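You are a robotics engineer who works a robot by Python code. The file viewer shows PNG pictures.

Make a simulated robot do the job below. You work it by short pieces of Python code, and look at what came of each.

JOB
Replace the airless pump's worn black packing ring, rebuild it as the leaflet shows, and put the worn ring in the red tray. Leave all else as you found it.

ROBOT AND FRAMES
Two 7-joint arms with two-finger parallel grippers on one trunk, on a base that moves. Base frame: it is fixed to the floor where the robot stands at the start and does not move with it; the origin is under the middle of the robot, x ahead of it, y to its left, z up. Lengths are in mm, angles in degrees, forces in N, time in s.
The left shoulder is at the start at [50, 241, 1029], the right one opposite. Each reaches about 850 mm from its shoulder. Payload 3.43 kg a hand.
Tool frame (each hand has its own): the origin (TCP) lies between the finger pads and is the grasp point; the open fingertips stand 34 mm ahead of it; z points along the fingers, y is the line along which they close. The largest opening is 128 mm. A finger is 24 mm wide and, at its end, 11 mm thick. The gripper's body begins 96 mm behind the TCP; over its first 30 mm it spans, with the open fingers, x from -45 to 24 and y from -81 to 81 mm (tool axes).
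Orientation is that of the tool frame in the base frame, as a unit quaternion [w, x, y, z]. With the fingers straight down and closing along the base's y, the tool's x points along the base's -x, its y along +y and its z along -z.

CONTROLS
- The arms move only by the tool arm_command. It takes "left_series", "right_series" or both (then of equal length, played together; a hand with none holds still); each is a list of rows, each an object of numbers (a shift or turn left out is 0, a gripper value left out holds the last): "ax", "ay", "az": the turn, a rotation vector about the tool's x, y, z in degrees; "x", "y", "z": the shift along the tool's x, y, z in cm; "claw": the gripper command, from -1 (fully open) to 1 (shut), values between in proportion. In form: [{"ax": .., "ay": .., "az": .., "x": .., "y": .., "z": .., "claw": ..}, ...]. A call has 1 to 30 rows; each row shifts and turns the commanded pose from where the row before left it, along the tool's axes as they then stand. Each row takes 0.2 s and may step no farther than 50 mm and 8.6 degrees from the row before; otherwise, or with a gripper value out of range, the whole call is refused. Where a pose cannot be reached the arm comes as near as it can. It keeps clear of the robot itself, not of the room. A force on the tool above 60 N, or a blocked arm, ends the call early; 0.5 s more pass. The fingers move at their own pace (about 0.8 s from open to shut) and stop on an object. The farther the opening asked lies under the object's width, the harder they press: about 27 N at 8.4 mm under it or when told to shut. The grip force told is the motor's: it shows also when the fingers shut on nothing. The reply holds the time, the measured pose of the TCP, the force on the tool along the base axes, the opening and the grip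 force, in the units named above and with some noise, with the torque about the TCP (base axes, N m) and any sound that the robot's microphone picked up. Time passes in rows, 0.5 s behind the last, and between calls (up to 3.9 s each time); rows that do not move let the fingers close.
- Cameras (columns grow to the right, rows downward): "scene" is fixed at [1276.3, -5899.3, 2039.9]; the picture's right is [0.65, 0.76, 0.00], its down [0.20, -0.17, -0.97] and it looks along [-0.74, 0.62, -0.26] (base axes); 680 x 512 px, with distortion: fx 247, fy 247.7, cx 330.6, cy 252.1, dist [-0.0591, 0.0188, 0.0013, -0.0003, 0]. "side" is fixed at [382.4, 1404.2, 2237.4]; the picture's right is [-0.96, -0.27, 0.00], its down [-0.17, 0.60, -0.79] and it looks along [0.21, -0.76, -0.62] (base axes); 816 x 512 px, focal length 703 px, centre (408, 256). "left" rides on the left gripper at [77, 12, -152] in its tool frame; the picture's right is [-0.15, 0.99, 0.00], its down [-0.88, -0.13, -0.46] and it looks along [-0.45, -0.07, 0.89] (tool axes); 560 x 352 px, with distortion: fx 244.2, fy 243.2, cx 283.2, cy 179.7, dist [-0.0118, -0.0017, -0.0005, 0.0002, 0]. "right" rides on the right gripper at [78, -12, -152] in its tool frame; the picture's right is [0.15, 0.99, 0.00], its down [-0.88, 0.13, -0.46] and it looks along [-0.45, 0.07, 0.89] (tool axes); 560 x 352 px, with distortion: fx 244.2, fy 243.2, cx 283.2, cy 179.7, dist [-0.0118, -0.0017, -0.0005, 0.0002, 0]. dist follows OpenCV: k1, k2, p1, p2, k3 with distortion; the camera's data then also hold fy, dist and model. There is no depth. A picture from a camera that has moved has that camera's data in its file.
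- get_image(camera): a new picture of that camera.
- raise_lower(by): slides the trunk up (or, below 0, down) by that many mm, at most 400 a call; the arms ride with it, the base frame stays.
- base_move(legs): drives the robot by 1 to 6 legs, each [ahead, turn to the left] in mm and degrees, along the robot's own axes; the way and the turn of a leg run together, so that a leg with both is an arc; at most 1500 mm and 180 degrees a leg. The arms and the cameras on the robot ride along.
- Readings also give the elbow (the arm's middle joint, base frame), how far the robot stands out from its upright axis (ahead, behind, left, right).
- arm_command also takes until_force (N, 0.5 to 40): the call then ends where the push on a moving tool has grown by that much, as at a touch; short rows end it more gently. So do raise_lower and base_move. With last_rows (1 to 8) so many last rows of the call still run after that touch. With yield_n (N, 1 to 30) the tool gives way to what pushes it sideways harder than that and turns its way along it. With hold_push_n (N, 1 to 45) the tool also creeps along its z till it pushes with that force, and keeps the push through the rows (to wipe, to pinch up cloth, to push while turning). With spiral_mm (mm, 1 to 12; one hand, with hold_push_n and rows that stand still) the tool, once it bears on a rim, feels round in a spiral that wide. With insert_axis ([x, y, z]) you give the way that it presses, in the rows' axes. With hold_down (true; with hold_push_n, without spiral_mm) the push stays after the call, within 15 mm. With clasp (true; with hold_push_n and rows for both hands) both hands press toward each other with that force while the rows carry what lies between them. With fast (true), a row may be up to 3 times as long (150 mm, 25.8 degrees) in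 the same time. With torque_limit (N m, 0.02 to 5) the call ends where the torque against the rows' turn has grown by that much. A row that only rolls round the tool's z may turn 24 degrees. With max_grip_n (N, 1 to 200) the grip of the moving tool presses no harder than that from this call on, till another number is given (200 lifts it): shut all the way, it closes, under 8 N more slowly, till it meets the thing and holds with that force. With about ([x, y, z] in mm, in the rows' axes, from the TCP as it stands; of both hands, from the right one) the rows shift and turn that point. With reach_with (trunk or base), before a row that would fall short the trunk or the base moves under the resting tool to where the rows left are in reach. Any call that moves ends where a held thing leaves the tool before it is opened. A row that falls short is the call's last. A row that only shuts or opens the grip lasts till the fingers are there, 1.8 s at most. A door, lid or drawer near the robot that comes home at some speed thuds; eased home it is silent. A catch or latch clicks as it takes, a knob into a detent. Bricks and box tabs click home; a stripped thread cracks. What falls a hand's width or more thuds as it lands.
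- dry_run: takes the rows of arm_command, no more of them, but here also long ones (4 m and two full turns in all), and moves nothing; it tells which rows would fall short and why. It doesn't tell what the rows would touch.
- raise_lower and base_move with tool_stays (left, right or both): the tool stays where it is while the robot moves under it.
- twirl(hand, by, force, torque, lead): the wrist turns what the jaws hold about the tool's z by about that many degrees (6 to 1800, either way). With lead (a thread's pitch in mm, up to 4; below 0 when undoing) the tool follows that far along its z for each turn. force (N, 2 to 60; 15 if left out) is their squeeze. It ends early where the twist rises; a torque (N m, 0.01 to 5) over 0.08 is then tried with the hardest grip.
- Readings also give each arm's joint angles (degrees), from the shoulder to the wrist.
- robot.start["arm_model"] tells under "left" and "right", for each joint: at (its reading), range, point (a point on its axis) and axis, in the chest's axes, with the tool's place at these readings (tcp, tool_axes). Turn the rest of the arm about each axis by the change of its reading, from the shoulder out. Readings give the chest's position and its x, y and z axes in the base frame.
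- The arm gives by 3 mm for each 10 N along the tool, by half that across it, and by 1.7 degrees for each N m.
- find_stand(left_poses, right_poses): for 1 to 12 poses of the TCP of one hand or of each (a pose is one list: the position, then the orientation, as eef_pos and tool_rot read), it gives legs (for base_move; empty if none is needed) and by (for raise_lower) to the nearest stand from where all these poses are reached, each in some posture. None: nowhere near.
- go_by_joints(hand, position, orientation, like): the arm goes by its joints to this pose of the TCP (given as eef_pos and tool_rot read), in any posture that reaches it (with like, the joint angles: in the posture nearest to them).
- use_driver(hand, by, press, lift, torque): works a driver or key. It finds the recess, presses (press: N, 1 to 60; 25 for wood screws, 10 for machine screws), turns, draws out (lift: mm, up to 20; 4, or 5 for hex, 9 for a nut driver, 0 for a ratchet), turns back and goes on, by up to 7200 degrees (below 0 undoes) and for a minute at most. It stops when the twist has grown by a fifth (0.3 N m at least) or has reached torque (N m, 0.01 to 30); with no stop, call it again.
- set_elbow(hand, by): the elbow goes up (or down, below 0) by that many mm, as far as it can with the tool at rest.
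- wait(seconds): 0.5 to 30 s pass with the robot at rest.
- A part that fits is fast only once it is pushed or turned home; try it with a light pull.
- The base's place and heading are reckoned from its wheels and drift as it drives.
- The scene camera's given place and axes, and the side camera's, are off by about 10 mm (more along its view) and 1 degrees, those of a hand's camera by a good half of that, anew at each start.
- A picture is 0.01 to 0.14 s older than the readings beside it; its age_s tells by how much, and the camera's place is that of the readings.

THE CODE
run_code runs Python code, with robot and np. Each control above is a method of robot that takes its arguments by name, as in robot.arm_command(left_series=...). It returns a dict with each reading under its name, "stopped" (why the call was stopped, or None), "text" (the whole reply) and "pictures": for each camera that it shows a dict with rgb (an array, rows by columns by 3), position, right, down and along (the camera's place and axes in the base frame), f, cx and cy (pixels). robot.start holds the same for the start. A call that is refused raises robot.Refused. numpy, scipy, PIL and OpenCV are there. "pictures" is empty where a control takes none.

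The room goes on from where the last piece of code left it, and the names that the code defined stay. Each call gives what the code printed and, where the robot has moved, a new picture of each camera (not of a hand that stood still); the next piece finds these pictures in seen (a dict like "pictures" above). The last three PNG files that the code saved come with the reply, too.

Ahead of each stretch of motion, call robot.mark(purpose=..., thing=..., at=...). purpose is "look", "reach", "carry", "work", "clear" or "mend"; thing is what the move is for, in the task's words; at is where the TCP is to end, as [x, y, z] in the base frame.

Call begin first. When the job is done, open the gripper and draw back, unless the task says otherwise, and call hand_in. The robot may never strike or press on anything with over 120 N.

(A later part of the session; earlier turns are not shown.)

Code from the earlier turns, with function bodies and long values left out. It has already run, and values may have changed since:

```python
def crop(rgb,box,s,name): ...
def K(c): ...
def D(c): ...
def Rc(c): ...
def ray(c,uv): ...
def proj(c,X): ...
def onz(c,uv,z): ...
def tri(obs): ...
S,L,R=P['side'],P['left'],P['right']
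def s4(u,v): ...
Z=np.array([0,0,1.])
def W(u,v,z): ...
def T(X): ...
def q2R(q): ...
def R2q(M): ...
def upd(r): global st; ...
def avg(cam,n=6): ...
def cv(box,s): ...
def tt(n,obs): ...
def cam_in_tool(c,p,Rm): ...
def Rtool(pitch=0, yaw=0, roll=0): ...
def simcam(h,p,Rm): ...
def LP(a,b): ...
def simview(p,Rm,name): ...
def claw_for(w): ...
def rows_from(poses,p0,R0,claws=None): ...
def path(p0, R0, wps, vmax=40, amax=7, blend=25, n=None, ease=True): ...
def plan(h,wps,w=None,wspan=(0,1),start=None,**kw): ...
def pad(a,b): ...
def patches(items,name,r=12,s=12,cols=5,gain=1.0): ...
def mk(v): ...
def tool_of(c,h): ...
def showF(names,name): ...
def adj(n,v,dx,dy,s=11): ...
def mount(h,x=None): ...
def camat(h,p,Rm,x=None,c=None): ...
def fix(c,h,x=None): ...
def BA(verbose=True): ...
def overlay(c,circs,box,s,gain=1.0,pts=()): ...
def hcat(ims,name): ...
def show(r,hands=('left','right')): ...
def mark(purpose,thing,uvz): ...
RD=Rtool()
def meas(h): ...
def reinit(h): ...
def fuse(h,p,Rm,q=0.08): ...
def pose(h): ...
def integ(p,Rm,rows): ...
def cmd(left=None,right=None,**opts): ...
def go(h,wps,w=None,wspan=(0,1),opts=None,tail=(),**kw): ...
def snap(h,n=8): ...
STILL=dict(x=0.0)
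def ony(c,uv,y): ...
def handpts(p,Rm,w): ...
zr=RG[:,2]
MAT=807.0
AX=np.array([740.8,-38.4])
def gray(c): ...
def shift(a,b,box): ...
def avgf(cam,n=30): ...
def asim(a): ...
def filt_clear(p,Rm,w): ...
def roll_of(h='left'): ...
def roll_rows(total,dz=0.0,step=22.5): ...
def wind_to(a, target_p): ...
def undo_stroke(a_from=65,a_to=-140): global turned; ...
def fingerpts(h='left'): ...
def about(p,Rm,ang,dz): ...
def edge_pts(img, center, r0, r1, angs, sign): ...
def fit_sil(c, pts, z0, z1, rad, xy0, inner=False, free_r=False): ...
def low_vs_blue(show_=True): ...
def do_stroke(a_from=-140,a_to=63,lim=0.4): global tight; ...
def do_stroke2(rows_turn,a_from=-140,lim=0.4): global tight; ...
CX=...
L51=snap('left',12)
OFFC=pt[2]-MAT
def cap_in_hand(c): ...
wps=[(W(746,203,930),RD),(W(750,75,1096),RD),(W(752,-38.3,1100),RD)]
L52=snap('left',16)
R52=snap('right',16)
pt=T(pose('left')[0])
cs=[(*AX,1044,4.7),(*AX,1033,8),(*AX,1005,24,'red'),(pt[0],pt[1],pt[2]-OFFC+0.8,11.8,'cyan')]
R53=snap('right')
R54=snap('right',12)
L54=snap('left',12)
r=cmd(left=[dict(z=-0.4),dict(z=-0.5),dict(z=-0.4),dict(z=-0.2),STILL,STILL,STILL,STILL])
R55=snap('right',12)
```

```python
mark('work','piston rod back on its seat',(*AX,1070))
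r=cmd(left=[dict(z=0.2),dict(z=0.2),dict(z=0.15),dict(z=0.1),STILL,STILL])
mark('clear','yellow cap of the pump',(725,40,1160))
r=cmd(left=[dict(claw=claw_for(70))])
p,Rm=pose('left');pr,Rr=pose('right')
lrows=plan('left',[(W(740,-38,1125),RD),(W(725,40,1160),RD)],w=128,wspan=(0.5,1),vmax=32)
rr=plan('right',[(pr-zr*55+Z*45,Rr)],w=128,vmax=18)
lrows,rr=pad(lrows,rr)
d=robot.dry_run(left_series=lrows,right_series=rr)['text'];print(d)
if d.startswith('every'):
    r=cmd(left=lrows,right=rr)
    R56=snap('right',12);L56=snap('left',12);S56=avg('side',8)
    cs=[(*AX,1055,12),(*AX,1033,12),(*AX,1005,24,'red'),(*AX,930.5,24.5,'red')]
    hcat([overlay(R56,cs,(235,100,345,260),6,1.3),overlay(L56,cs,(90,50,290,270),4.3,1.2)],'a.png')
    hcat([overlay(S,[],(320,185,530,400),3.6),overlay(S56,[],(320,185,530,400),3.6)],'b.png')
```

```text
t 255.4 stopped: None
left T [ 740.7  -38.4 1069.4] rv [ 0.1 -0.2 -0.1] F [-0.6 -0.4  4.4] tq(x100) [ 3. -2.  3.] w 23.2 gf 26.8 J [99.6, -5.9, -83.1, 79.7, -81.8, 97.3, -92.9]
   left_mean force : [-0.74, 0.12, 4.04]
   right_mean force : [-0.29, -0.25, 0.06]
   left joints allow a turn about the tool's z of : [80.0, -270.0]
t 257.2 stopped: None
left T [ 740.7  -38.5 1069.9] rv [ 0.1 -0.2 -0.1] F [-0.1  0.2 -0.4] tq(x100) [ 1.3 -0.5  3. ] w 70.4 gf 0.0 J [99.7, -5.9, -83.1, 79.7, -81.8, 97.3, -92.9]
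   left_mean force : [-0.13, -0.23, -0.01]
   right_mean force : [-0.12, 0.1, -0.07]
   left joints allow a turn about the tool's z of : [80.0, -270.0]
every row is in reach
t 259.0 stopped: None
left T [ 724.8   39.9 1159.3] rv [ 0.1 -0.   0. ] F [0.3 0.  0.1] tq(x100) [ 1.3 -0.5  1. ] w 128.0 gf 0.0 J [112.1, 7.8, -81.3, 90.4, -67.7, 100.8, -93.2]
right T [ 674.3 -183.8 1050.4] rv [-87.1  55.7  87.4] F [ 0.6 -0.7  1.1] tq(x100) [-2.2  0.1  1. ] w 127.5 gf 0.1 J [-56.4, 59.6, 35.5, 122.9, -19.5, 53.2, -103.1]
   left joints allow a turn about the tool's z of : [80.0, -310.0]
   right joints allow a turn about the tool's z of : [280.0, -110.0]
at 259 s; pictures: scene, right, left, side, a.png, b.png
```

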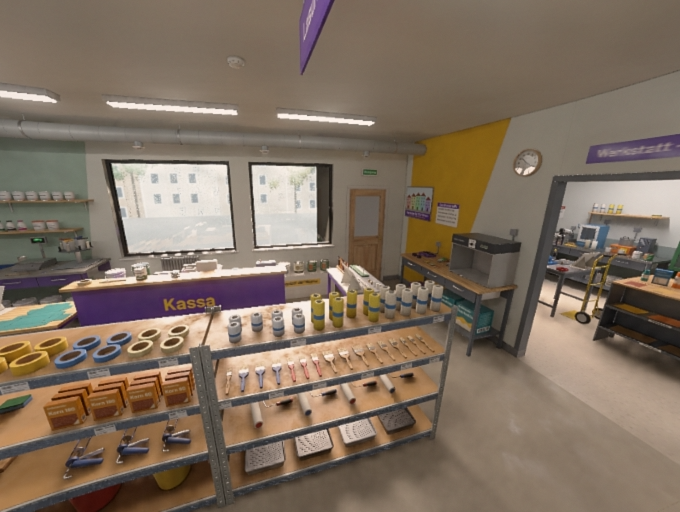

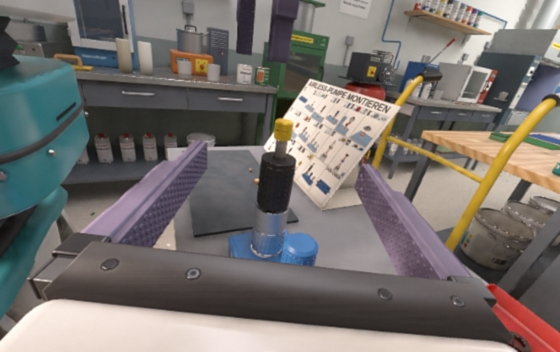

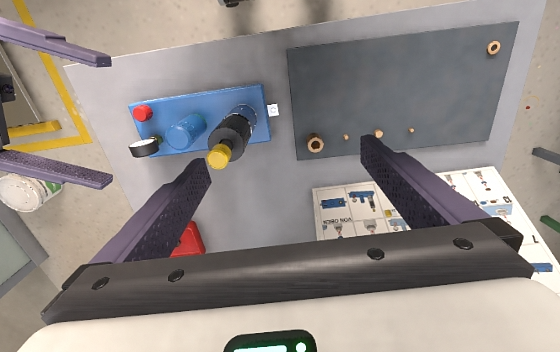

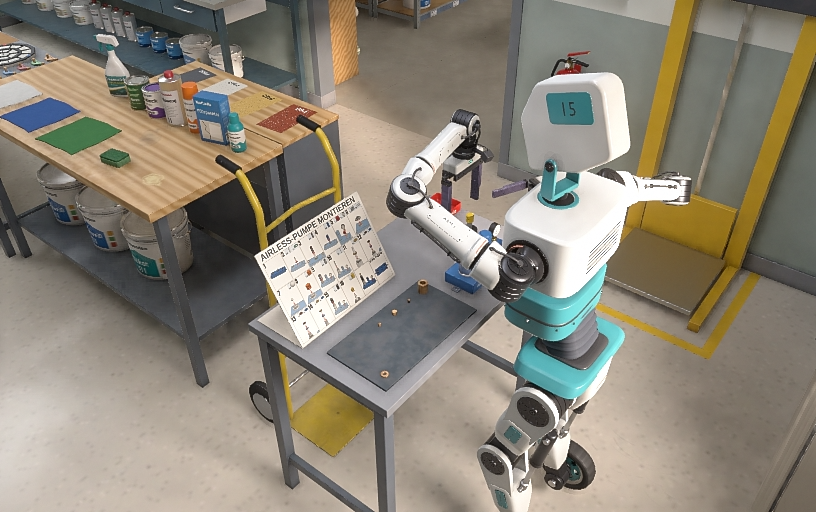

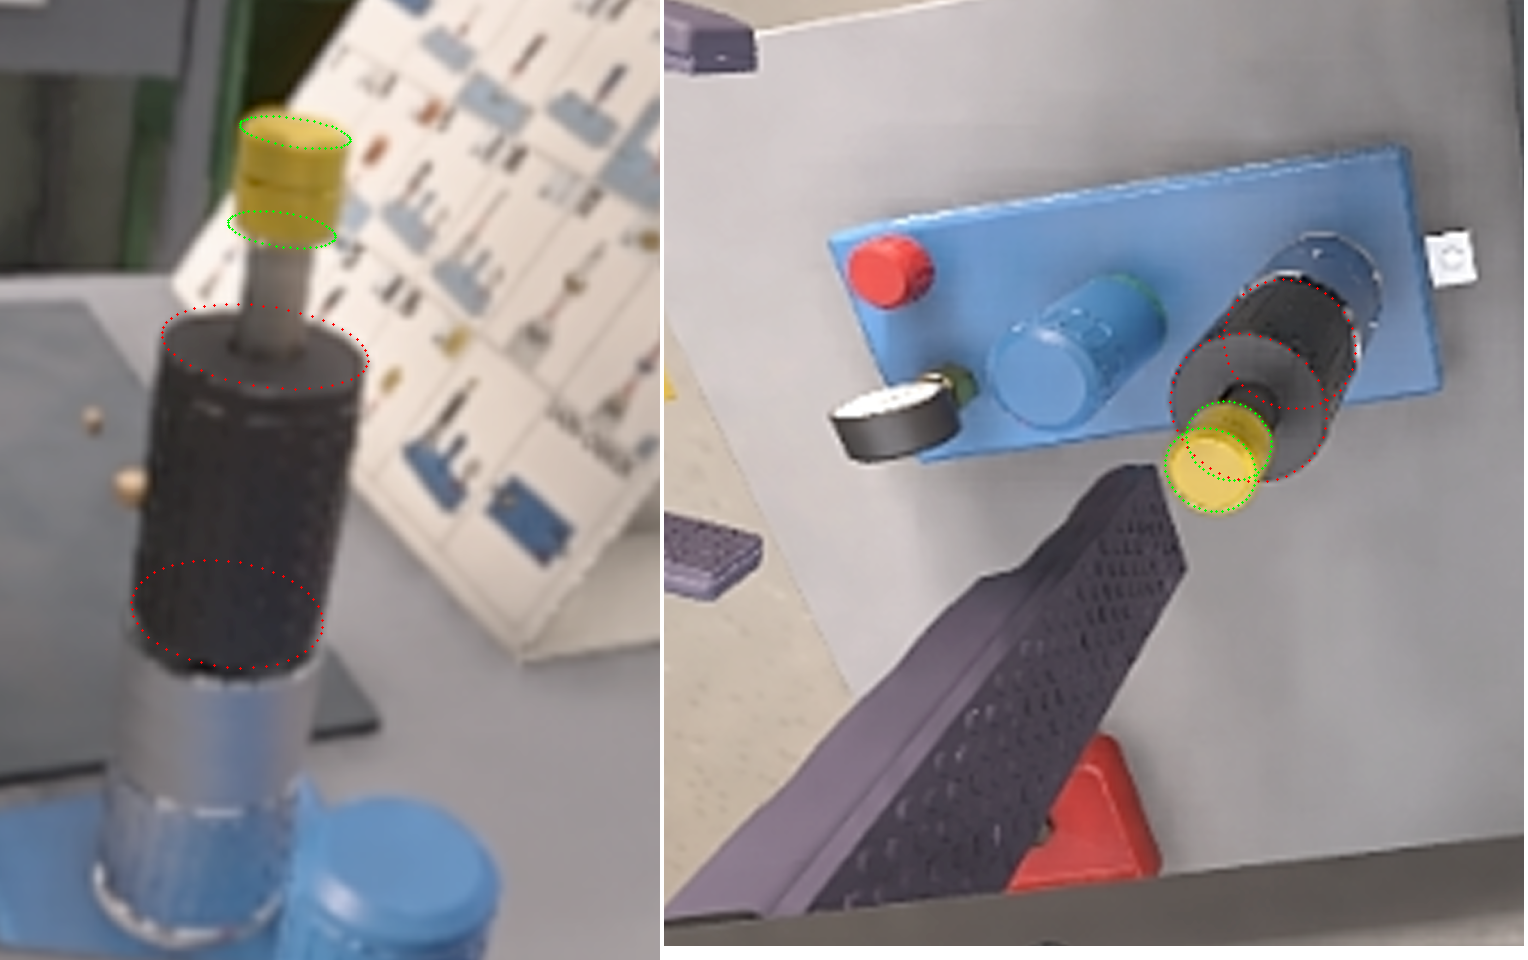

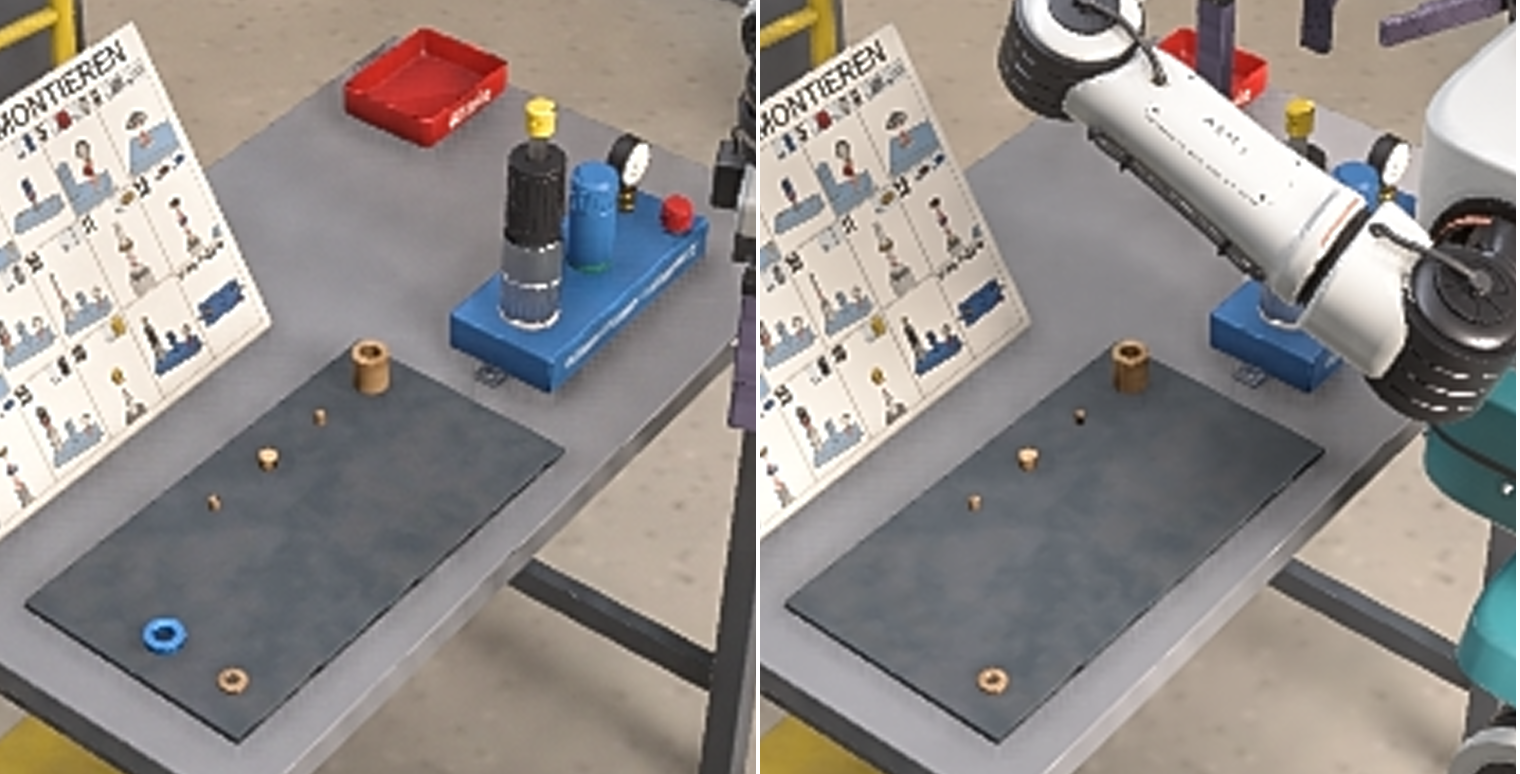

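Request:
hand_in()

```text
Handed in.
```

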